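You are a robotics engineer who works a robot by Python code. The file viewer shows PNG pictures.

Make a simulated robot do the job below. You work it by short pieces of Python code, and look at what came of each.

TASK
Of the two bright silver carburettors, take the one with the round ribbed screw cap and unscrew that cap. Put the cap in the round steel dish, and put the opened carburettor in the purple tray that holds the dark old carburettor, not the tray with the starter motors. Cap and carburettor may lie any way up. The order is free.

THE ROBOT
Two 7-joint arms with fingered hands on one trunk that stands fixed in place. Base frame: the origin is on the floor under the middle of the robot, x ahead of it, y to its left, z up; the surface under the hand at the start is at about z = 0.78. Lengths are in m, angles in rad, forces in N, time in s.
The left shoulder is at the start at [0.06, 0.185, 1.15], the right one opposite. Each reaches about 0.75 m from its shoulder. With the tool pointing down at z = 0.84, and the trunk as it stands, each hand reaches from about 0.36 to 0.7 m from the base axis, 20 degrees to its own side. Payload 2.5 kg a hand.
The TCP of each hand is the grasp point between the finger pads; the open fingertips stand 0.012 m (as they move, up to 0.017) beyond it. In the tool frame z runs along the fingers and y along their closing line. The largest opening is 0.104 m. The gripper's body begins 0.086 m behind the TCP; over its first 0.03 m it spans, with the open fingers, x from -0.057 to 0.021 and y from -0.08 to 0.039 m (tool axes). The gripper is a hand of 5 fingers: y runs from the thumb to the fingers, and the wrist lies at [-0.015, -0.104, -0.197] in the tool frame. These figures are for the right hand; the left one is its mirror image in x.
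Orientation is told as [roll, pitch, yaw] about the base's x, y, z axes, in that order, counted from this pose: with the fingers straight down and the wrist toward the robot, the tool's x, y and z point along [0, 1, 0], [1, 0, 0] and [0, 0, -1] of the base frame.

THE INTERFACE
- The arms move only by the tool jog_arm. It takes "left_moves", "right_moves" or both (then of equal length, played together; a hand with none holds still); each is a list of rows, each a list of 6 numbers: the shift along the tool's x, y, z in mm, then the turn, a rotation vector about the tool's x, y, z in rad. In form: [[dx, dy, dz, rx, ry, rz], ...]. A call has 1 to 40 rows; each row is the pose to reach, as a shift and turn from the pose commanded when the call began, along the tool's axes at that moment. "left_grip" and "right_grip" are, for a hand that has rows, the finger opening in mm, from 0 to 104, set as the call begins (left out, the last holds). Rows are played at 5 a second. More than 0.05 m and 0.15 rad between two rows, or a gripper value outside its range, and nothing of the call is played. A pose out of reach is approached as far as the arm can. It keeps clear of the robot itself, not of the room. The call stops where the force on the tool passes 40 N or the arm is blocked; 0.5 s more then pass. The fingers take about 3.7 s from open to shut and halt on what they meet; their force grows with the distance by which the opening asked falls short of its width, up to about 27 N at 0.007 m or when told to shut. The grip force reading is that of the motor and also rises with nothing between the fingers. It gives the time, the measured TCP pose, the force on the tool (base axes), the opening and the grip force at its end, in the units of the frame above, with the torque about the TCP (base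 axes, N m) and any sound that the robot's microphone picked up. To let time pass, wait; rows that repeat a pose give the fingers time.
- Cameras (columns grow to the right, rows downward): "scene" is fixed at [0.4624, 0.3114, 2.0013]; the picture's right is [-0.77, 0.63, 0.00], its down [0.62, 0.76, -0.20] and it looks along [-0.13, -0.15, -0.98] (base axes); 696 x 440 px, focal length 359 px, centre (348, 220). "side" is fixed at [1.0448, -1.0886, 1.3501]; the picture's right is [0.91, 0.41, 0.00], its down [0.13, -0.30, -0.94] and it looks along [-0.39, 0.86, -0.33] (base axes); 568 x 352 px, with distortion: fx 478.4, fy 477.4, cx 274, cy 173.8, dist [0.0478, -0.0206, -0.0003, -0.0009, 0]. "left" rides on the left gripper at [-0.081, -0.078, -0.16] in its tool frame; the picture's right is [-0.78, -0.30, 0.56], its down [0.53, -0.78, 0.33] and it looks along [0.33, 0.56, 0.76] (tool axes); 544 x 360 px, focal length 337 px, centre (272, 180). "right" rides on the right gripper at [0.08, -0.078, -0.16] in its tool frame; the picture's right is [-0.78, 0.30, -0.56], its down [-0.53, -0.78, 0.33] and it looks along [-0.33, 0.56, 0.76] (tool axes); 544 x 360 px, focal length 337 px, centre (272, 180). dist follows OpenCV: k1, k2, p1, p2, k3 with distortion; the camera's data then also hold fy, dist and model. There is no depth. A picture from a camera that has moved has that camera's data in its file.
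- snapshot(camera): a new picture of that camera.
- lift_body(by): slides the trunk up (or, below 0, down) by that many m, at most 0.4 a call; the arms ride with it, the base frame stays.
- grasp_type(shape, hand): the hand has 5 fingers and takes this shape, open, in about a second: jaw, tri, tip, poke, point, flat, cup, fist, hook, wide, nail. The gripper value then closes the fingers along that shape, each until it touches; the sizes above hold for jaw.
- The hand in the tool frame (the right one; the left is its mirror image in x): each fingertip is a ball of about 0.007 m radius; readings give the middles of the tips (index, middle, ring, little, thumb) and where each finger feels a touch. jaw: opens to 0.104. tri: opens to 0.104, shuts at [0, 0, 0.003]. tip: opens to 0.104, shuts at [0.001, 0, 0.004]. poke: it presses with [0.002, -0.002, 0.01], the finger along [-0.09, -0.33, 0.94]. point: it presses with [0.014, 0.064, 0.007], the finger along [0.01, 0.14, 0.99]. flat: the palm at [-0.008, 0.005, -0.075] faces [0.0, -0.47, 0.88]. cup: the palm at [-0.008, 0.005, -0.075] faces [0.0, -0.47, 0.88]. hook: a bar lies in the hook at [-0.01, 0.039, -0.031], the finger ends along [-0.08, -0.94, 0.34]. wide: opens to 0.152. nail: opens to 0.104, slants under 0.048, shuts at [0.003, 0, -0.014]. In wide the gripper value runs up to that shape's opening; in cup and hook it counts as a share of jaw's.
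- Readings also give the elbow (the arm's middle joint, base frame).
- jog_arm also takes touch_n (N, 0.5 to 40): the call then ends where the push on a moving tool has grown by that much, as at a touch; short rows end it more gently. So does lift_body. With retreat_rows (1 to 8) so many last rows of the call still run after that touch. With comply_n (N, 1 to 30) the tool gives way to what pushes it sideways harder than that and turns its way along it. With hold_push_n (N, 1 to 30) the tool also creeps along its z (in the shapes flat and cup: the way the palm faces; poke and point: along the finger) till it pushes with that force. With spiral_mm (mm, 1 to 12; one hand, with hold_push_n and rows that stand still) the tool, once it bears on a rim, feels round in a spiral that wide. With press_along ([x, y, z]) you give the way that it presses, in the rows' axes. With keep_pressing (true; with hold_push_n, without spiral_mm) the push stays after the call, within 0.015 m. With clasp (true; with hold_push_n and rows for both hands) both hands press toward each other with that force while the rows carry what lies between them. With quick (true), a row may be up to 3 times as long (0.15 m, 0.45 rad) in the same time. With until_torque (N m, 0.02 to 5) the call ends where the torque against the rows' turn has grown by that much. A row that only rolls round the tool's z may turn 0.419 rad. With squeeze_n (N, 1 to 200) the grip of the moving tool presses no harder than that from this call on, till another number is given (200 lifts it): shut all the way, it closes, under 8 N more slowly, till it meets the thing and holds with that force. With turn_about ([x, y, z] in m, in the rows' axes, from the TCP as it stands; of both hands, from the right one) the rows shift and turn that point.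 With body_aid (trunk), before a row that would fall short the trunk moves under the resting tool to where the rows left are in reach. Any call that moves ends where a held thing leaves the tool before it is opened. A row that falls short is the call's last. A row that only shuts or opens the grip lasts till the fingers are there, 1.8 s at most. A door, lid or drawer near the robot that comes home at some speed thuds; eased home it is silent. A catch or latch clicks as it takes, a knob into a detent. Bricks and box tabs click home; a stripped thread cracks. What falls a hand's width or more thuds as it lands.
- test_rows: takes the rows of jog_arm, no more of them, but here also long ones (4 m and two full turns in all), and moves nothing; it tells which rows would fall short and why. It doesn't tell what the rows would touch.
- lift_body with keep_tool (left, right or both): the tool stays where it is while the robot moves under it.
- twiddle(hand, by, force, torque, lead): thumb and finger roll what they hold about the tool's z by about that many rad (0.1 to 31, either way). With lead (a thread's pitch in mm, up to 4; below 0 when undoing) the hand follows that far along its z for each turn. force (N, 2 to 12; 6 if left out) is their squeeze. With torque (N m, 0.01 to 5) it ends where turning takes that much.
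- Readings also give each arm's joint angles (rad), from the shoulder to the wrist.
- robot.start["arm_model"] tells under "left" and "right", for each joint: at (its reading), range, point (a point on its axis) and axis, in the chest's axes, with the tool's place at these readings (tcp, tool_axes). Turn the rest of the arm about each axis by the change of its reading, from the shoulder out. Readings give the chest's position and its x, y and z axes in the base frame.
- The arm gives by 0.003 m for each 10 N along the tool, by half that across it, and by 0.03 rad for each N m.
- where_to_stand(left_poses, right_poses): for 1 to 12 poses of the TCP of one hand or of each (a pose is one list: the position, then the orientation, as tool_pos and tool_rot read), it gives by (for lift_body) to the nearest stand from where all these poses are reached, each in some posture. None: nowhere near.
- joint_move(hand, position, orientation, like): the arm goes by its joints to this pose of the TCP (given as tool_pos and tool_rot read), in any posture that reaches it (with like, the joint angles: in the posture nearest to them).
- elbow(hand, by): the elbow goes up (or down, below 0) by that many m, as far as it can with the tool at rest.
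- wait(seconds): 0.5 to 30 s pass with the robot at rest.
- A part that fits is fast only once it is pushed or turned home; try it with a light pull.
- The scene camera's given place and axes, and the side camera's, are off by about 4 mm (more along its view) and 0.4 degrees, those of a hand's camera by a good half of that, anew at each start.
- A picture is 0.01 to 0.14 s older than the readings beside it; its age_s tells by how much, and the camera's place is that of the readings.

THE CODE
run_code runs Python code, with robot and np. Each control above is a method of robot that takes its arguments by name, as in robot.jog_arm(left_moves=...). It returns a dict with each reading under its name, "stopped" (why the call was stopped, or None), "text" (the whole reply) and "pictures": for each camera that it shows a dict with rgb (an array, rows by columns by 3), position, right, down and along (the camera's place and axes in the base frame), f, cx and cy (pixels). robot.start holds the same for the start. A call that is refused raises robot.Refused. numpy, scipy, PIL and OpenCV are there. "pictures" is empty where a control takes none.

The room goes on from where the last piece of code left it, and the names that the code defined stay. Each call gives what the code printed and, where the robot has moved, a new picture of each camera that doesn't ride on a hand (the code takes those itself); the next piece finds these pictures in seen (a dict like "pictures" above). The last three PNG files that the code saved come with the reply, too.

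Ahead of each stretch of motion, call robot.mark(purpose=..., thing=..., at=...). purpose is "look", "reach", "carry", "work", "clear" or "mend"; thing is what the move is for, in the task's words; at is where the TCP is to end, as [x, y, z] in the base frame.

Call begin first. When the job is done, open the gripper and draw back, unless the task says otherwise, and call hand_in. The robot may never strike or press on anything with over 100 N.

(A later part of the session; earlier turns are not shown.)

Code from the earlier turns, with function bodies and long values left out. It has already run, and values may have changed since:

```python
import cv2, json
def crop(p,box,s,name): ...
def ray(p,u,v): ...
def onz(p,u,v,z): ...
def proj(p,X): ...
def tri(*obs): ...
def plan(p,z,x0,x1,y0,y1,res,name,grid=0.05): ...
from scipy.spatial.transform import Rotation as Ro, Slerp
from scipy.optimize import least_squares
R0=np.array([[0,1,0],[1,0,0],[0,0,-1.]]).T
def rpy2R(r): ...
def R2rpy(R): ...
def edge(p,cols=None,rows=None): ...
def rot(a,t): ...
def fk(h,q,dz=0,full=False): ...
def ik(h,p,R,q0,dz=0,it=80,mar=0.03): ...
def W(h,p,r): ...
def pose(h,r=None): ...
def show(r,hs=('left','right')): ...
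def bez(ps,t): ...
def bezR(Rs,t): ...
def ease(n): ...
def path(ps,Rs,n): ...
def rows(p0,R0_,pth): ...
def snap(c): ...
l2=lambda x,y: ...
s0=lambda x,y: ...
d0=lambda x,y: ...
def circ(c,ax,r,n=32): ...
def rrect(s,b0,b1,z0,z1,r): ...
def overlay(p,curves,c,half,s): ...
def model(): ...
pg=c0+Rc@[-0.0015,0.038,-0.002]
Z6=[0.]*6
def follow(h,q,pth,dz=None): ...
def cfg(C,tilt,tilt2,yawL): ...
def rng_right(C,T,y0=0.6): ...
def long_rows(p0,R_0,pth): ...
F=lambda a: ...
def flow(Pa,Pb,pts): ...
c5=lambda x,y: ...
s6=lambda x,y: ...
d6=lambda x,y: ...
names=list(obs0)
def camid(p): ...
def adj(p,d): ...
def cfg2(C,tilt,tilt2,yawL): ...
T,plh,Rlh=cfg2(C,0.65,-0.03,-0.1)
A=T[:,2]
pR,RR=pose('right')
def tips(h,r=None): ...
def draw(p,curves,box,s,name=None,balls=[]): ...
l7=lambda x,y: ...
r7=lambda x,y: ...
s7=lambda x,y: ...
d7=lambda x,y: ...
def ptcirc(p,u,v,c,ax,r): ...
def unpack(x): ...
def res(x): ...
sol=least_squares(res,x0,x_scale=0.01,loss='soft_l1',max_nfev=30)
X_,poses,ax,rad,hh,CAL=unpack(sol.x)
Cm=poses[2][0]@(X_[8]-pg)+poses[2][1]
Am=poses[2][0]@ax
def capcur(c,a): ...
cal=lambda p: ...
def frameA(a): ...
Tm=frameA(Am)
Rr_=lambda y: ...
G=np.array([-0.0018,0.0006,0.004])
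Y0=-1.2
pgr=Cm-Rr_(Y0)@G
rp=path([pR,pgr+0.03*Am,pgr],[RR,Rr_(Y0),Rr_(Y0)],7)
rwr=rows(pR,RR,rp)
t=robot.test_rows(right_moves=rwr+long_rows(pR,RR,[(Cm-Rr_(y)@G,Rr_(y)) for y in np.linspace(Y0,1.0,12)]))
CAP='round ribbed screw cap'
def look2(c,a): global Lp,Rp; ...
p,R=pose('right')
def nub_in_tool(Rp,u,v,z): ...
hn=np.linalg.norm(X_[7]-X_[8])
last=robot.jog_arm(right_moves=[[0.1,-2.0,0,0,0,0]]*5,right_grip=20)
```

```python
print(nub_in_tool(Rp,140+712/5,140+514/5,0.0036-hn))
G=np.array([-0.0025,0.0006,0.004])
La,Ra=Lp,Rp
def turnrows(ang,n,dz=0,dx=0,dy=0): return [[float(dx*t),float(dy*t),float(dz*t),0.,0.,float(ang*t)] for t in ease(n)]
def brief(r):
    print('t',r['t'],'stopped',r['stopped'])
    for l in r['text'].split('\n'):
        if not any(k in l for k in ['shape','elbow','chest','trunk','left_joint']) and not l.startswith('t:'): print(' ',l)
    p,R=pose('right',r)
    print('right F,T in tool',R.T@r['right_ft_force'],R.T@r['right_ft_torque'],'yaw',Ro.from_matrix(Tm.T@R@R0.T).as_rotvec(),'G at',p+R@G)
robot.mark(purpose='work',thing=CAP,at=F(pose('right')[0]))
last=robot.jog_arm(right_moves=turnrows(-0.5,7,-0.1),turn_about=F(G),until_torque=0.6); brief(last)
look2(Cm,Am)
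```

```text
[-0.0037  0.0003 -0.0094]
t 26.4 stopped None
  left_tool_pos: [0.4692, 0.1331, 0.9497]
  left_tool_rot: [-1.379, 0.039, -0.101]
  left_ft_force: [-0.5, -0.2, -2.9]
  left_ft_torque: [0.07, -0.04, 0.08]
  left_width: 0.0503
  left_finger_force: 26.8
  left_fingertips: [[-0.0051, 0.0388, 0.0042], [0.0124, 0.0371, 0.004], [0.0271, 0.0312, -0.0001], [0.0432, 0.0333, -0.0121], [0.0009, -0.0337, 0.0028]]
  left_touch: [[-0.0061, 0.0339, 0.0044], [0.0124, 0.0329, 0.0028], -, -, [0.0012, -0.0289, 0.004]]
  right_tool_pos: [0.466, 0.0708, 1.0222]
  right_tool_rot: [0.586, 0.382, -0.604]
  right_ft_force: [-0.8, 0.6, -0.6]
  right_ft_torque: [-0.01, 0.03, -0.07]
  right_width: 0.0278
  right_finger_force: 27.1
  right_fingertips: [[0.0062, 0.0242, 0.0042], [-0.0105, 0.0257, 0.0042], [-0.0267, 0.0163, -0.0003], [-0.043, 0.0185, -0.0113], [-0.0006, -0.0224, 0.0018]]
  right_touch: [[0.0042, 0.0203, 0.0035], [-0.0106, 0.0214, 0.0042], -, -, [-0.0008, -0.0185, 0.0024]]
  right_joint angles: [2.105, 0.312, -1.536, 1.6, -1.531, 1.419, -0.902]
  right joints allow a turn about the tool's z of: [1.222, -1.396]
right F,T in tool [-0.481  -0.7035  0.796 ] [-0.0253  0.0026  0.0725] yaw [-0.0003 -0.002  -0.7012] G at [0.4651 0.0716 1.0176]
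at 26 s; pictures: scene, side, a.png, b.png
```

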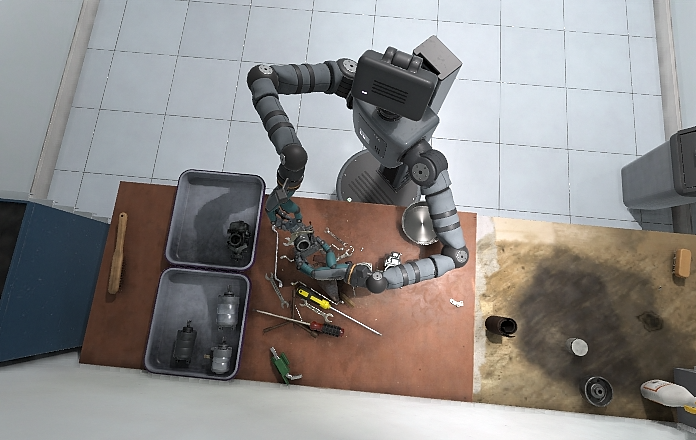

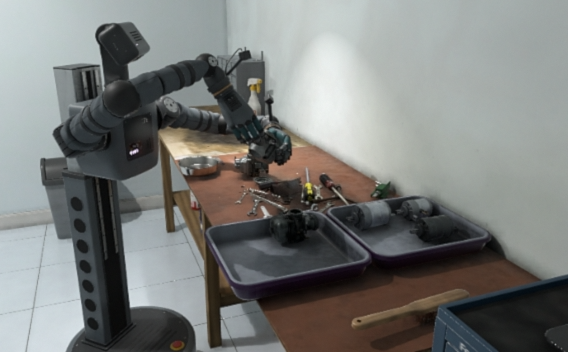

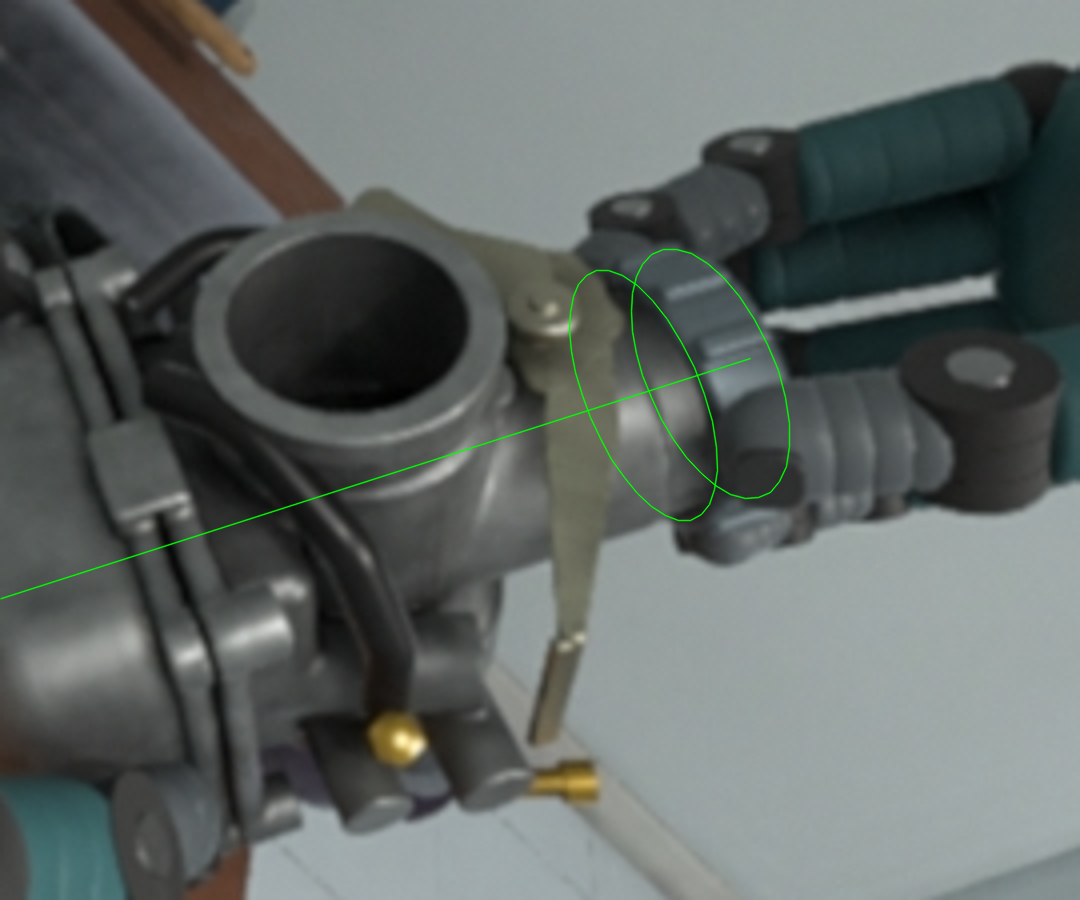

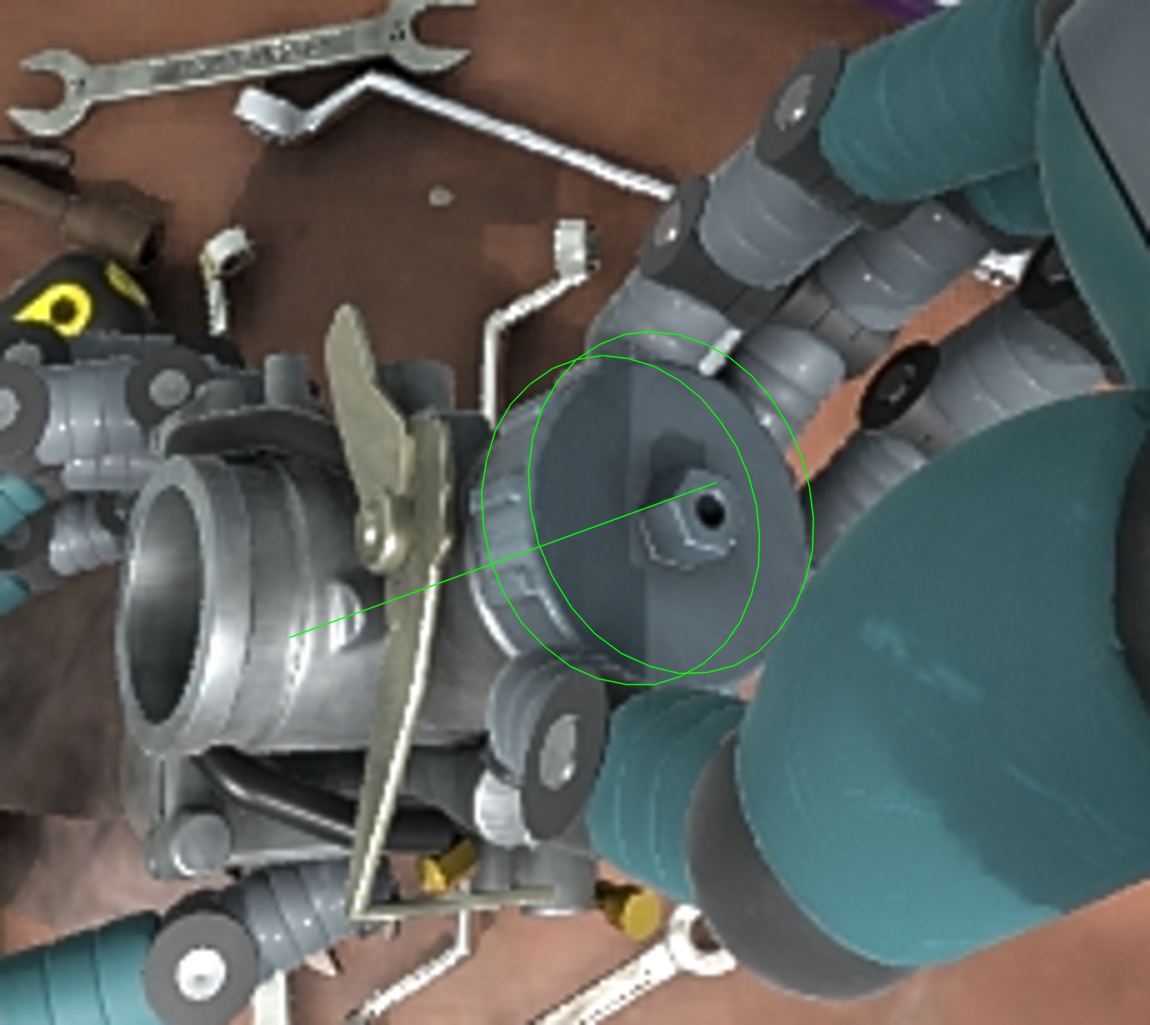

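```python
def plain(rw):
    o=[]
    for r in rw:
        Rz=Ro.from_rotvec(r[3:]).as_matrix();o.append(F(np.r_[np.array(r[:3])+1000*(G-Rz@G),r[3:]]))
    return o
rw=turnrows(-1.6,9,-0.4)
t=robot.test_rows(right_moves=plain(rw));print(t['text'])
if 'every row' in t['text']:
    last=robot.jog_arm(right_moves=rw,turn_about=F(G),until_torque=0.5); brief(last)
    look2(Cm,Am)
```

```text
every row is in reach
right fingertips at the last pose, as now bent (base frame): [[0.473, 0.089, 1.033], [0.487, 0.081, 1.028], [0.494, 0.066, 1.021], [0.507, 0.051, 1.026], [0.45, 0.058, 1.008]]
t 28.7 stopped None
  left_tool_pos: [0.4694, 0.1332, 0.95]
  left_tool_rot: [-1.378, 0.042, -0.104]
  left_ft_force: [1.0, -0.6, -2.5]
  left_ft_torque: [0.08, 0.0, 0.03]
  left_width: 0.0503
  left_finger_force: 26.9
  left_fingertips: [[-0.0051, 0.0388, 0.0042], [0.0124, 0.0371, 0.004], [0.0271, 0.0312, -0.0001], [0.0432, 0.0333, -0.0121], [0.0009, -0.0337, 0.0028]]
  left_touch: [[-0.0056, 0.0339, 0.0042], [0.012, 0.0325, 0.0031], -, -, [0.0008, -0.0292, 0.0037]]
  right_tool_pos: [0.4622, 0.0692, 1.0221]
  right_tool_rot: [0.432, -0.555, 0.758]
  right_ft_force: [0.1, 0.9, 0.7]
  right_ft_torque: [-0.01, 0.1, -0.04]
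  right_width: 0.0289
  right_finger_force: 18.7
  right_fingertips: [[0.0064, 0.0228, 0.004], [-0.0112, 0.0243, 0.0034], [-0.0267, 0.0163, -0.0003], [-0.043, 0.0185, -0.0113], [0.0003, -0.0242, 0.0034]]
  right_touch: [[0.0042, 0.0184, 0.0042], [-0.0103, 0.0189, 0.0041], -, -, [-0.0022, -0.0188, 0.0032]]
  right_joint angles: [1.763, 0.707, -1.457, 1.831, -1.442, 0.492, -2.686]
  right joints allow a turn about the tool's z of: [0.0, 0.0]
right F,T in tool [0.6277 0.9564 0.0354] [0.0444 0.0312 0.0936] yaw [-0.0004 -0.0032  0.9026] G at [0.4648 0.0708 1.0184]
at 29 s; pictures: scene, side, a.png, b.png
```

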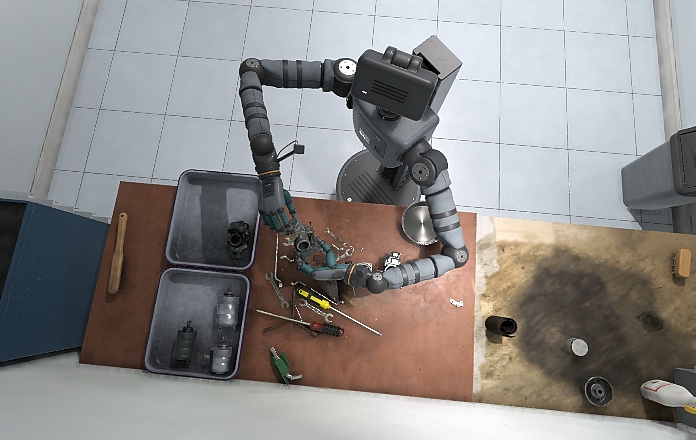

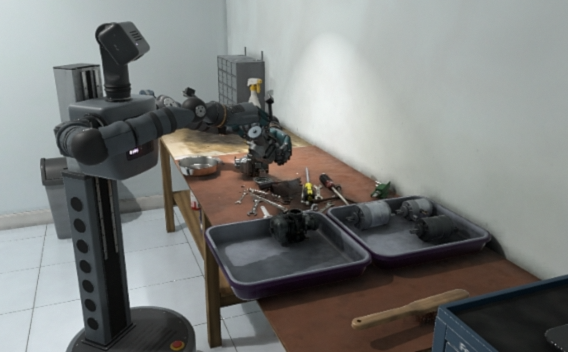

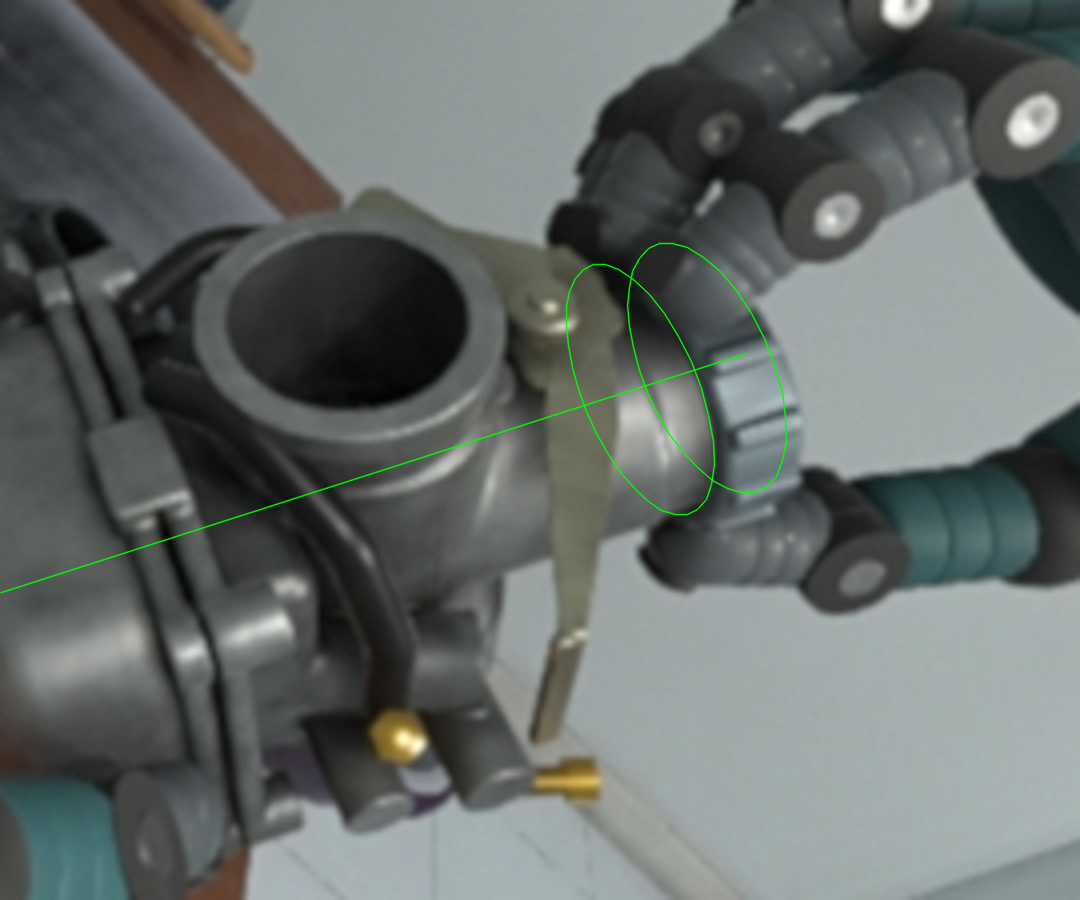

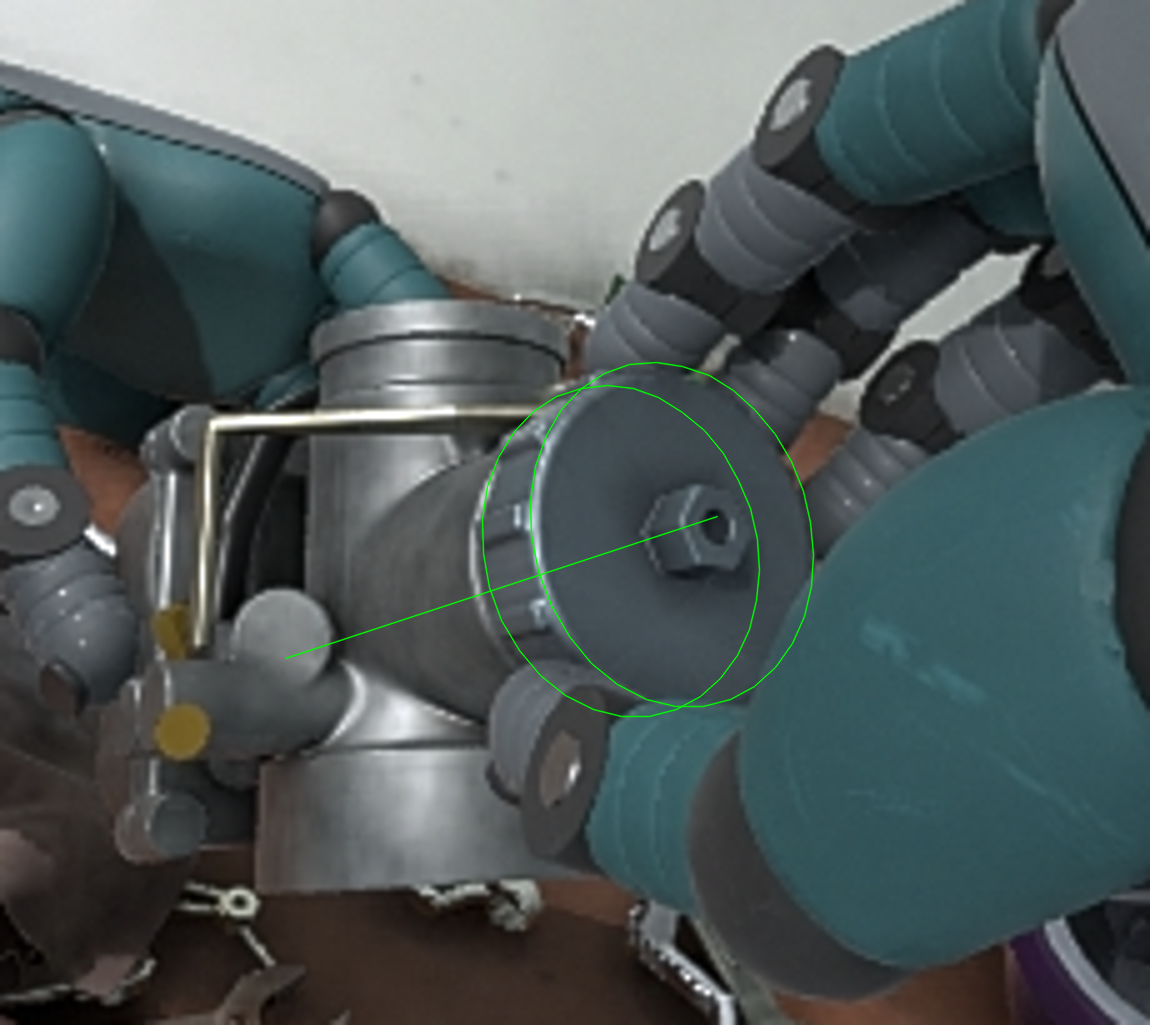

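```python
rw=turnrows(2.5,10,0.0)
t=robot.test_rows(right_moves=plain(rw));print(t['text'])
if 'every row' in t['text']:
    robot.mark(purpose='work',thing=CAP,at=F(pose('right')[0]))
    last=robot.jog_arm(right_moves=[Z6],right_grip=50); brief(last)
    if last['right_width']>0.046:
        last=robot.jog_arm(right_moves=rw,turn_about=F(G)); brief(last)
    look2(Cm,Am)
```

```text
every row is in reach
right fingertips at the last pose, as now bent (base frame): [[0.473, 0.054, 1.004], [0.456, 0.054, 1.003], [0.44, 0.058, 1.01], [0.423, 0.049, 1.017], [0.468, 0.09, 1.034]]
t 30.0 stopped None
  left_tool_pos: [0.4694, 0.1333, 0.9495]
  left_tool_rot: [-1.378, 0.042, -0.105]
  left_ft_force: [-0.7, 0.3, -4.6]
  left_mean force: [-0.02, -0.07, -4.03]
  left_ft_torque: [0.09, 0.02, 0.01]
  left_width: 0.0503
  left_finger_force: 26.8
  left_fingertips: [[-0.0051, 0.0388, 0.0042], [0.0124, 0.0371, 0.004], [0.0271, 0.0312, -0.0001], [0.0432, 0.0333, -0.0121], [0.0009, -0.0337, 0.0028]]
  left_touch: [[-0.005, 0.0337, 0.0038], [0.0124, 0.0326, 0.0028], -, -, [0.0007, -0.0293, 0.0039]]
  right_tool_pos: [0.462, 0.0691, 1.0224]
  right_tool_rot: [0.431, -0.552, 0.758]
  right_ft_force: [0.5, 0.2, -0.7]
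  right_mean force: [-0.08, 0.38, -0.66]
  right_ft_torque: [0.0, 0.02, -0.02]
  right_width: 0.0485
  right_finger_force: 0.0
  right_fingertips: [[0.0064, 0.0325, 0.0038], [-0.0103, 0.0329, 0.0041], [-0.0273, 0.0328, 0.0002], [-0.0428, 0.0338, -0.0121], [0.0002, -0.0346, 0.0034]]
  right_joint angles: [1.763, 0.707, -1.457, 1.831, -1.44, 0.496, -2.686]
  right joints allow a turn about the tool's z of: [0.0, 0.0]
right F,T in tool [-0.539   0.0592  0.6971] [0.0031 0.0012 0.0281] yaw [-0.0026 -0.0012  0.9013] G at [0.4646 0.0707 1.0187]
t 32.6 stopped None
  left_tool_pos: [0.4692, 0.1329, 0.9502]
  left_tool_rot: [-1.377, 0.04, -0.106]
  left_ft_force: [0.2, 0.4, -4.2]
  left_ft_torque: [0.08, 0.0, 0.03]
  left_width: 0.0503
  left_finger_force: 27.3
  left_fingertips: [[-0.0051, 0.0388, 0.0042], [0.0112, 0.0382, 0.0041], [0.0271, 0.0312, -0.0001], [0.0432, 0.0333, -0.0121], [0.0025, -0.0334, 0.003]]
  left_touch: [[-0.006, 0.0339, 0.0035], [0.0107, 0.0328, 0.0041], -, -, [0.0027, -0.0285, 0.0046]]
  right_tool_pos: [0.4684, 0.0687, 1.0208]
  right_tool_rot: [0.039, 0.687, -1.605]
  right_ft_force: [0.0, 0.6, 1.8]
  right_ft_torque: [-0.03, 0.02, -0.03]
  right_width: 0.0487
  right_finger_force: 0.0
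  right_fingertips: [[0.0064, 0.0325, 0.0038], [-0.0103, 0.0329, 0.0041], [-0.0273, 0.0328, 0.0002], [-0.0428, 0.0338, -0.0121], [0.0002, -0.0346, 0.0034]]
  right_joint angles: [2.107, 0.016, -1.583, 0.948, -1.129, 1.819, -0.52]
  right joints allow a turn about the tool's z of: [0.349, -2.269]
right F,T in tool [ 0.0189 -1.6052 -1.0114] [-0.032   0.0044  0.034 ] yaw [ 0.003  -0.0033 -1.5988] G at [0.4661 0.0709 1.0173]
at 33 s; pictures: scene, side, a.png, b.png
```

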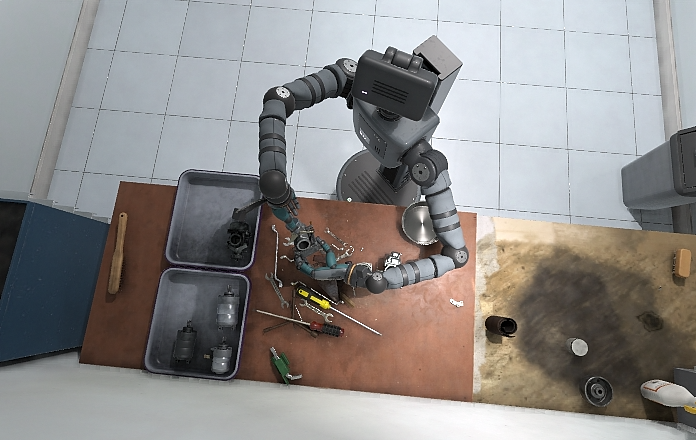

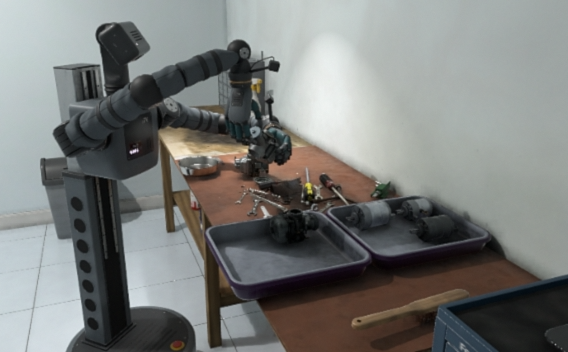

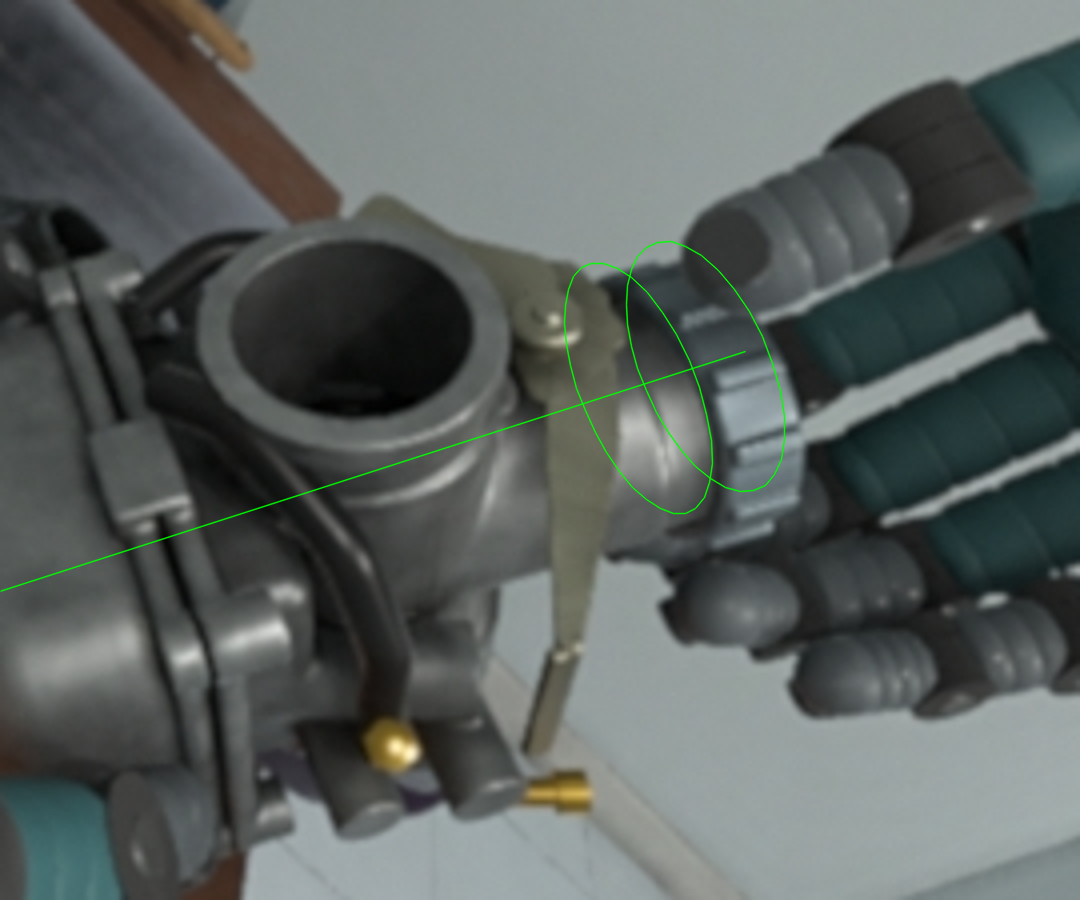

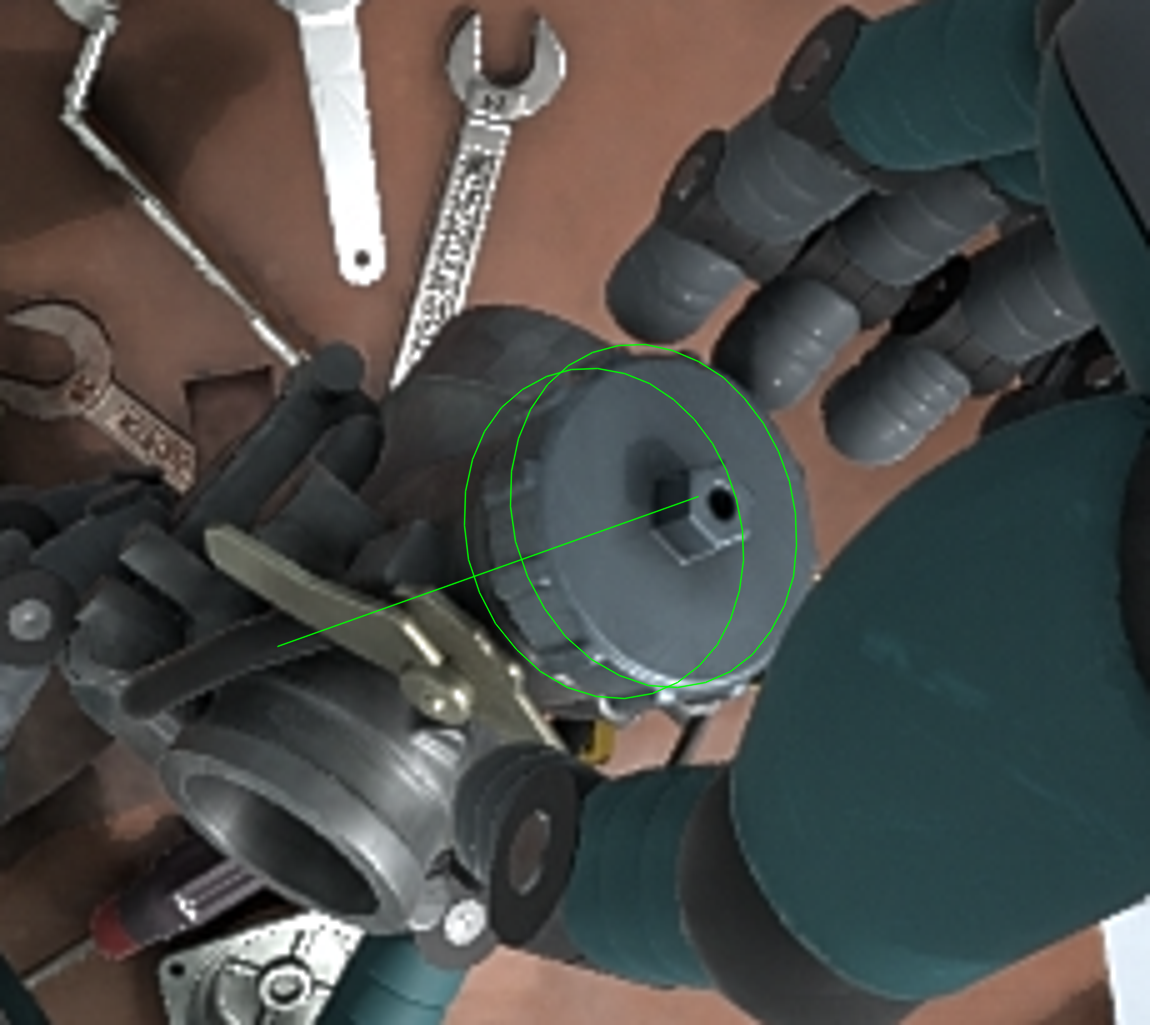

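```python
la=lambda x,y:(Lp,254+x/4,100+y/4);ra=lambda x,y:(Rp,140+x/5,140+y/5)
def fitpose(ob,x0):
    def rs(x):
        Rm=Ro.from_rotvec(x[3:6]).as_matrix();o=[]
        for k,l in ob.items():
            Y=X_[names.index(k)]+(ax*x[9] if k=='nub' else 0);Y=Rm@(Y-pg)+x[:3]
            for p,u,v in l:o+=list(proj(cal(p),Y+(x[6:9] if camid(p)==2 else 0))-[u,v])
        return np.r_[o,x[6:9]/0.001,(x[9]-x0[9])/0.0004]
    s=least_squares(rs,x0,x_scale=.01,loss='soft_l1');Rm=Ro.from_rotvec(s.x[3:6]).as_matrix()
    return Rm@(X_[8]+ax*s.x[9]-pg)+s.x[:3],Rm@ax,s
ob={'bore':[la(353,330),ra(283,845)],'pivot':[la(548,315),ra(440,700)],'ltip':[la(568,652)],'brass2':[la(394,743)],'btip':[la(590,792)],'boss1':[la(370,818)],'boss2':[la(490,797)],'nub':[ra(720,503)]}
C2,A2,s2=fitpose(ob,np.r_[sol.x[33:39],0,0,0,0.0004]);print(C2,A2,s2.x[6:],np.sqrt(np.mean(s2.fun**2)))
p,R=pose('right');print('cap in tool',R.T@(C2-p),R.T@A2, nub_in_tool(Rp,*ra(720,503)[1:],0.0036-hn))
look2(C2,A2)
```

```text
[0.463  0.0689 1.0168] [-0.07   -0.6413  0.7641] [-0.0005 -0.0004  0.0001  0.0003] 0.759952190488536
cap in tool [-0.0055  0.0025  0.0029] [-0.0091  0.0128 -0.9999] [-0.0058  0.0026 -0.0094]
at 33 s; pictures: a.png, b.png
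```

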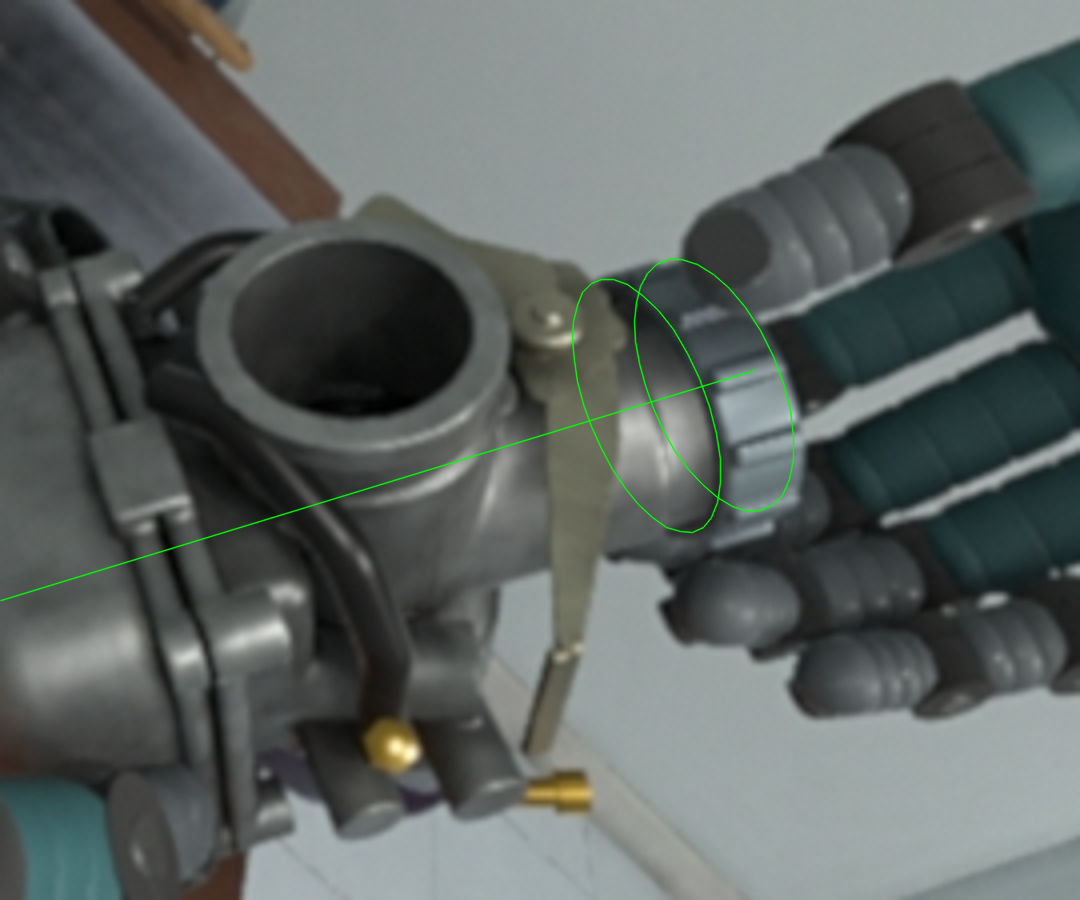

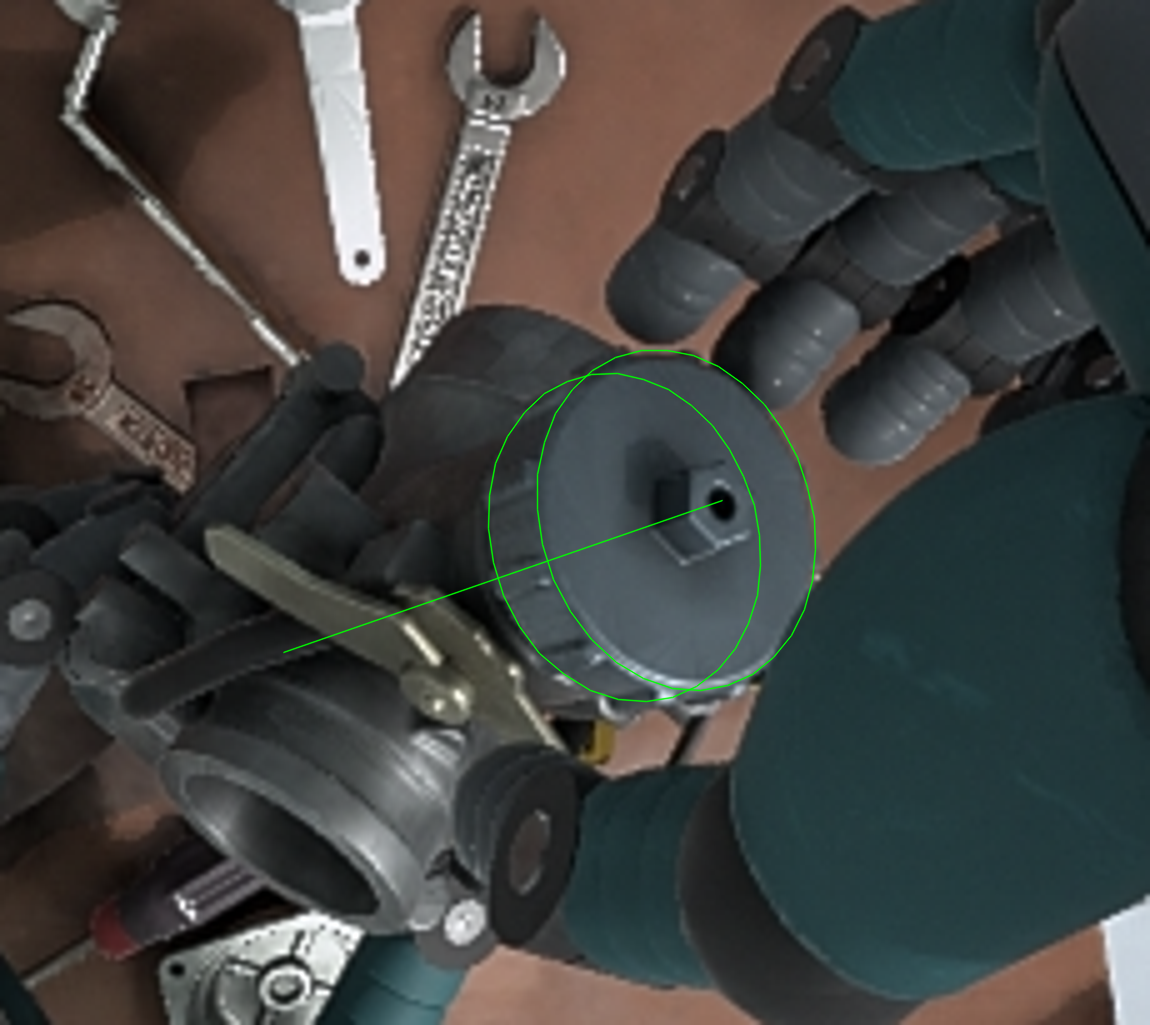

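```python
robot.mark(purpose='work',thing=CAP,at=F(pose('right')[0]))
last=robot.jog_arm(right_moves=[[-1.6,1.5,-0.6,0.012,0.009,0]]*4,right_grip=22); brief(last)
G=np.array([-0.003,0.0004,0.004])
if last['right_finger_force']>10 and last['right_width']>0.026:
    rw=turnrows(-2.5,14,-0.7); rw+= [[0,0,-1.7,0,0,-2.5]]*2
    last=robot.jog_arm(right_moves=rw,turn_about=F(G),until_torque=0.5); brief(last)
look2(C2,A2)
```

```text
t 33.8 stopped None
  left_tool_pos: [0.4692, 0.1328, 0.95]
  left_tool_rot: [-1.377, 0.04, -0.106]
  left_ft_force: [-0.3, -0.7, -4.3]
  left_mean force: [0.04, -0.41, -4.15]
  left_ft_torque: [0.08, -0.04, 0.01]
  left_width: 0.0502
  left_finger_force: 26.7
  left_fingertips: [[-0.0051, 0.0388, 0.0042], [0.0114, 0.0378, 0.0038], [0.0271, 0.0312, -0.0001], [0.0432, 0.0333, -0.0121], [0.0005, -0.0338, 0.0038]]
  left_touch: [[-0.006, 0.0334, 0.0037], [0.0114, 0.0331, 0.0042], -, -, [0.0007, -0.0287, 0.0045]]
  right_tool_pos: [0.4662, 0.068, 1.02]
  right_tool_rot: [0.051, 0.698, -1.603]
  right_ft_force: [0.8, 0.2, -0.3]
  right_mean force: [0.01, 0.0, 0.06]
  right_ft_torque: [0.01, 0.04, 0.01]
  right_width: 0.0305
  right_finger_force: 27.3
  right_fingertips: [[0.0062, 0.0257, 0.0041], [-0.0119, 0.0251, 0.0042], [-0.0275, 0.0195, 0.0001], [-0.042, 0.0216, -0.0121], [0.0011, -0.0211, 0.0019]]
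  right_touch: [[0.0054, 0.022, 0.0041], [-0.0094, 0.0209, 0.0038], -, -, [0.0001, -0.0159, 0.0014]]
  right_joint angles: [2.107, 0.042, -1.578, 1.0, -1.129, 1.794, -0.487]
  right joints allow a turn about the tool's z of: [0.524, -2.269]
right F,T in tool [0.773  0.0199 0.4148] [ 0.0078 -0.0373  0.0187] yaw [ 0.0201 -0.0032 -1.5977] G at [0.464  0.0703 1.0165]
t 37.1 stopped None
  left_tool_pos: [0.4684, 0.1333, 0.9522]
  left_tool_rot: [-1.379, 0.037, -0.107]
  left_ft_force: [-1.5, -1.1, -2.7]
  left_ft_torque: [0.03, -0.09, -0.1]
  left_width: 0.0501
  left_finger_force: 27.2
  left_fingertips: [[-0.0051, 0.0388, 0.0042], [0.0114, 0.0378, 0.0038], [0.0271, 0.0312, -0.0001], [0.0432, 0.0333, -0.0121], [0.0017, -0.0338, 0.0029]]
  left_touch: [[-0.0059, 0.0341, 0.0042], [0.0106, 0.0332, 0.0037], -, -, [0.0006, -0.0296, 0.0042]]
  right_tool_pos: [0.4594, 0.0671, 1.021]
  right_tool_rot: [0.437, -0.564, 0.746]
  right_ft_force: [0.8, 1.8, -1.5]
  right_ft_torque: [0.02, 0.04, -0.02]
  right_width: 0.0289
  right_finger_force: 27.1
  right_fingertips: [[0.0062, 0.0257, 0.0041], [-0.0119, 0.0251, 0.0042], [-0.0275, 0.0195, 0.0001], [-0.042, 0.0216, -0.0121], [-0.0002, -0.0209, 0.0021]]
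  right_touch: [[0.0051, 0.0221, 0.0039], [-0.0087, 0.0212, 0.0041], -, -, [-0.0013, -0.0159, 0.0023]]
  right_joint angles: [1.819, 0.728, -1.538, 1.857, -1.433, 0.429, -2.662]
  right joints allow a turn about the tool's z of: [0.0, 0.0]
right F,T in tool [-0.2401  0.7271  2.3545] [-0.0023  0.0247  0.0423] yaw [ 0.0039 -0.0154  0.8971] G at [0.4623 0.0684 1.0171]
at 37 s; pictures: scene, side, a.png, b.png
```

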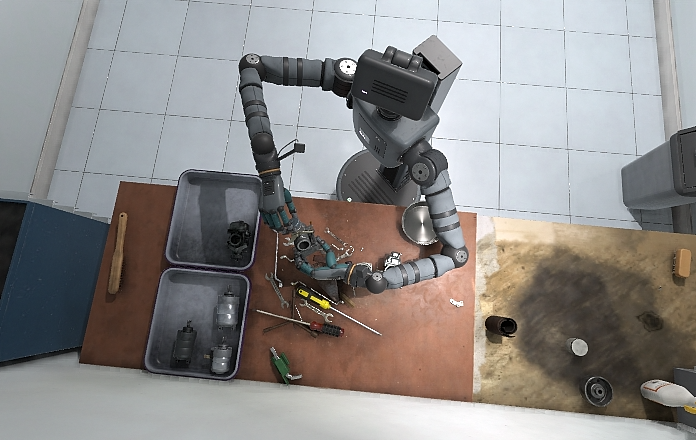

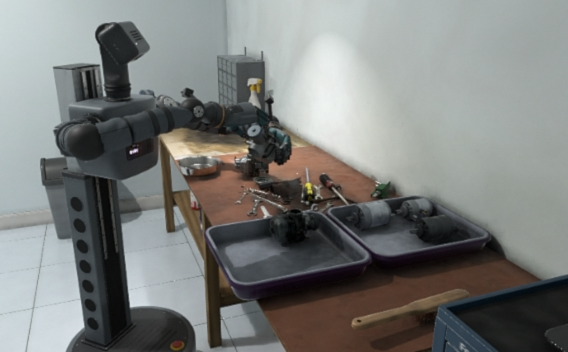

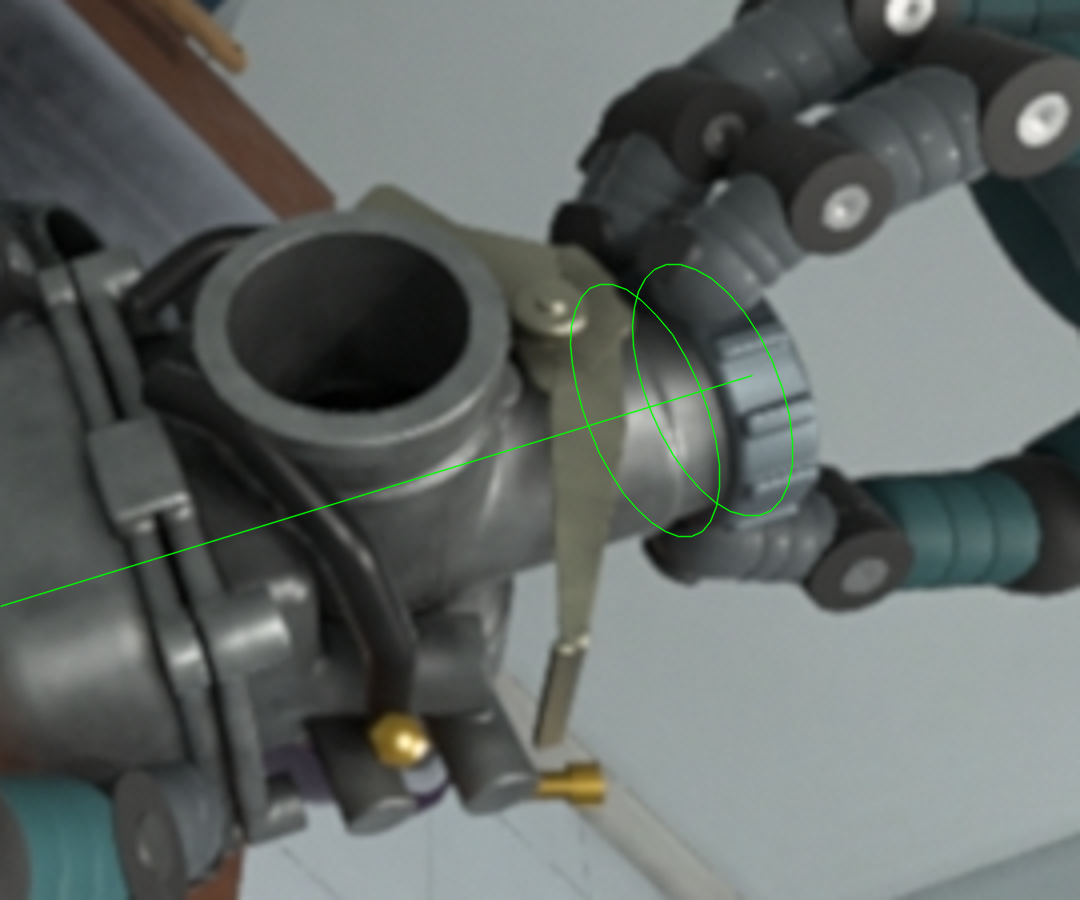

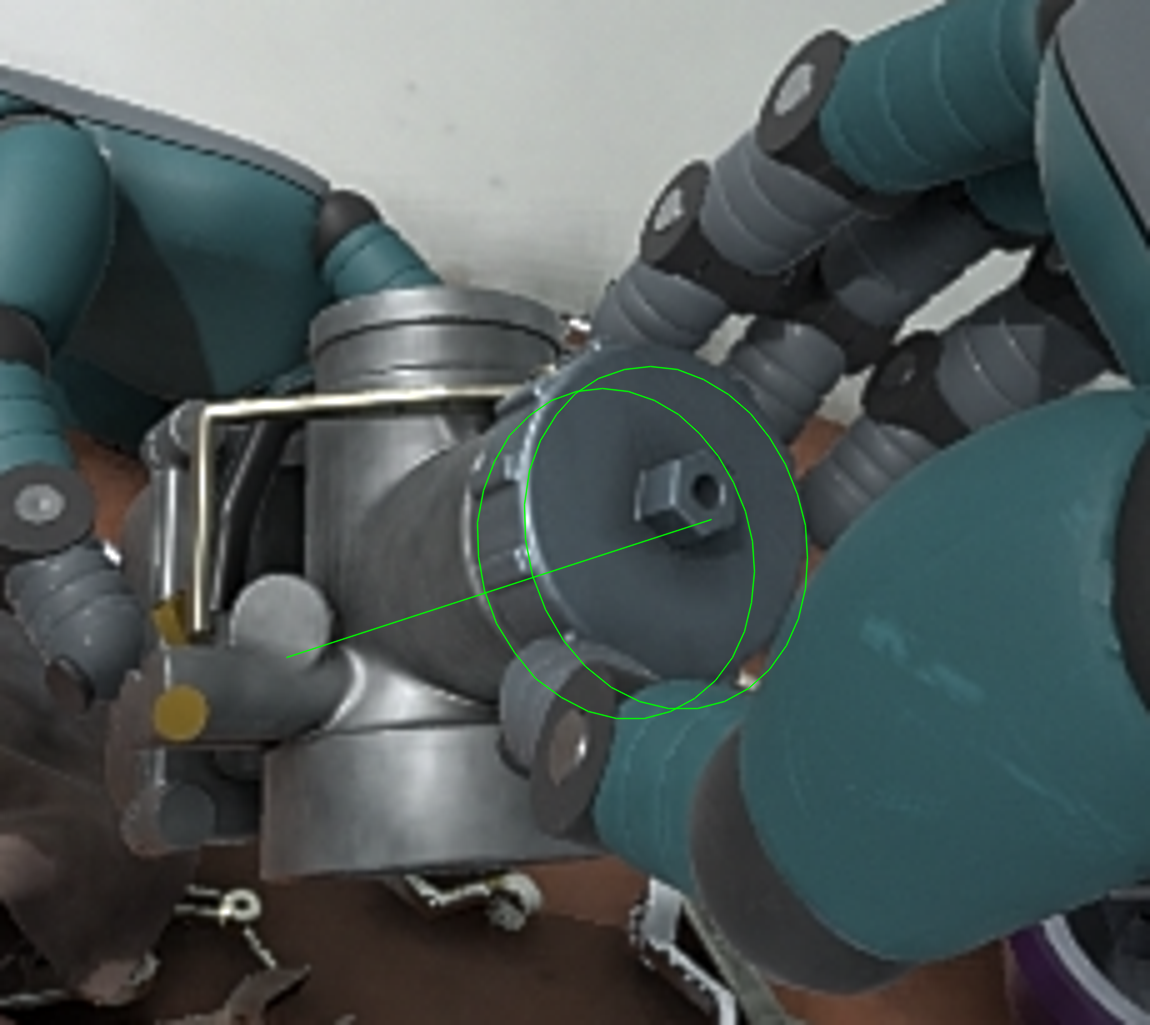

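```python
def Gfit():
    t=np.array(last['right_fingertips'])[[0,1,4],:2];Aa=2*(t[1:]-t[0]);b=(t[1:]**2).sum(1)-(t[0]**2).sum();return np.r_[np.linalg.solve(Aa,b),0.004]
def findnub(Rp):
    g=cv2.cvtColor(Rp['rgb'],cv2.COLOR_RGB2GRAY).astype(np.float32);x0,y0=268,226
    w=cv2.resize(g[y0:y0+30,x0:x0+28],None,fx=8,fy=8,interpolation=cv2.INTER_CUBIC)
    d=cv2.GaussianBlur(w,(0,0),12)-cv2.GaussianBlur(w,(0,0),30);d[:24]=d[-24:]=0;d[:,:24]=d[:,-24:]=0
    i,j=np.unravel_index(d.argmin(),d.shape);return x0+(j+.5)/8,y0+(i+.5)/8
G=Gfit();print(G,findnub(Rp),nub_in_tool(Rp,*findnub(Rp),0.0036-hn))
robot.mark(purpose='work',thing=CAP,at=F(pose('right')[0]))
last=robot.jog_arm(right_moves=[Z6],right_grip=56); print(last['right_width'],last['stopped'],last['left_tool_pos'])
look2(C2,A2);print(findnub(Rp),nub_in_tool(Rp,*findnub(Rp),0.0036-hn))
if last['right_width']>0.05:
    last=robot.jog_arm(right_moves=turnrows(2.5,12,0.6,0,1.5),turn_about=[-0.0025,0.0008,0.004]); brief(last)
look2(C2,A2);print(findnub(Rp),nub_in_tool(Rp,*findnub(Rp),0.0036-hn))
```

```text
[-0.0021  0.0031  0.004 ] (np.float64(280.5625), np.float64(237.4375)) [-0.0005  0.0034 -0.0094]
0.0563 None [0.4686, 0.1329, 0.9511]
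(np.float64(284.0625), np.float64(245.0625)) [-0.0048  0.0006 -0.0094]
t 42.0 stopped None
  left_tool_pos: [0.4686, 0.1329, 0.951]
  left_tool_rot: [-1.377, 0.041, -0.106]
  left_ft_force: [-0.3, 0.8, -4.7]
  left_ft_torque: [0.09, 0.04, -0.01]
  left_width: 0.0501
  left_finger_force: 27.2
  left_fingertips: [[-0.0051, 0.0388, 0.0042], [0.0114, 0.0378, 0.0038], [0.0271, 0.0312, -0.0001], [0.0432, 0.0333, -0.0121], [-0.0002, -0.0337, 0.0032]]
  left_touch: [[-0.0067, 0.0337, 0.0046], [0.0111, 0.0327, 0.0047], -, -, [0.0017, -0.0286, 0.0038]]
  right_tool_pos: [0.4656, 0.0709, 1.0242]
  right_tool_rot: [0.048, 0.698, -1.61]
  right_ft_force: [0.1, 0.4, -0.5]
  right_ft_torque: [0.0, -0.04, -0.01]
  right_width: 0.0563
  right_finger_force: 0.0
  right_fingertips: [[0.0054, 0.0345, 0.0041], [-0.011, 0.0349, 0.0046], [-0.0268, 0.0354, 0.001], [-0.0426, 0.0384, -0.0122], [0.0001, -0.0358, 0.0024]]
  right_joint angles: [2.143, 0.028, -1.635, 0.974, -1.072, 1.777, -0.506]
  right joints allow a turn about the tool's z of: [0.524, -2.269]
right F,T in tool [0.0533 0.0121 0.6458] [ 0.0024  0.037  -0.0179] yaw [ 0.0211 -0.0046 -1.6031] G at [0.4637 0.0712 1.0191]
(np.float64(280.1875), np.float64(236.5625)) [-0.0014  0.005  -0.0094]
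at 42 s; pictures: scene, side, a.png, b.png
```

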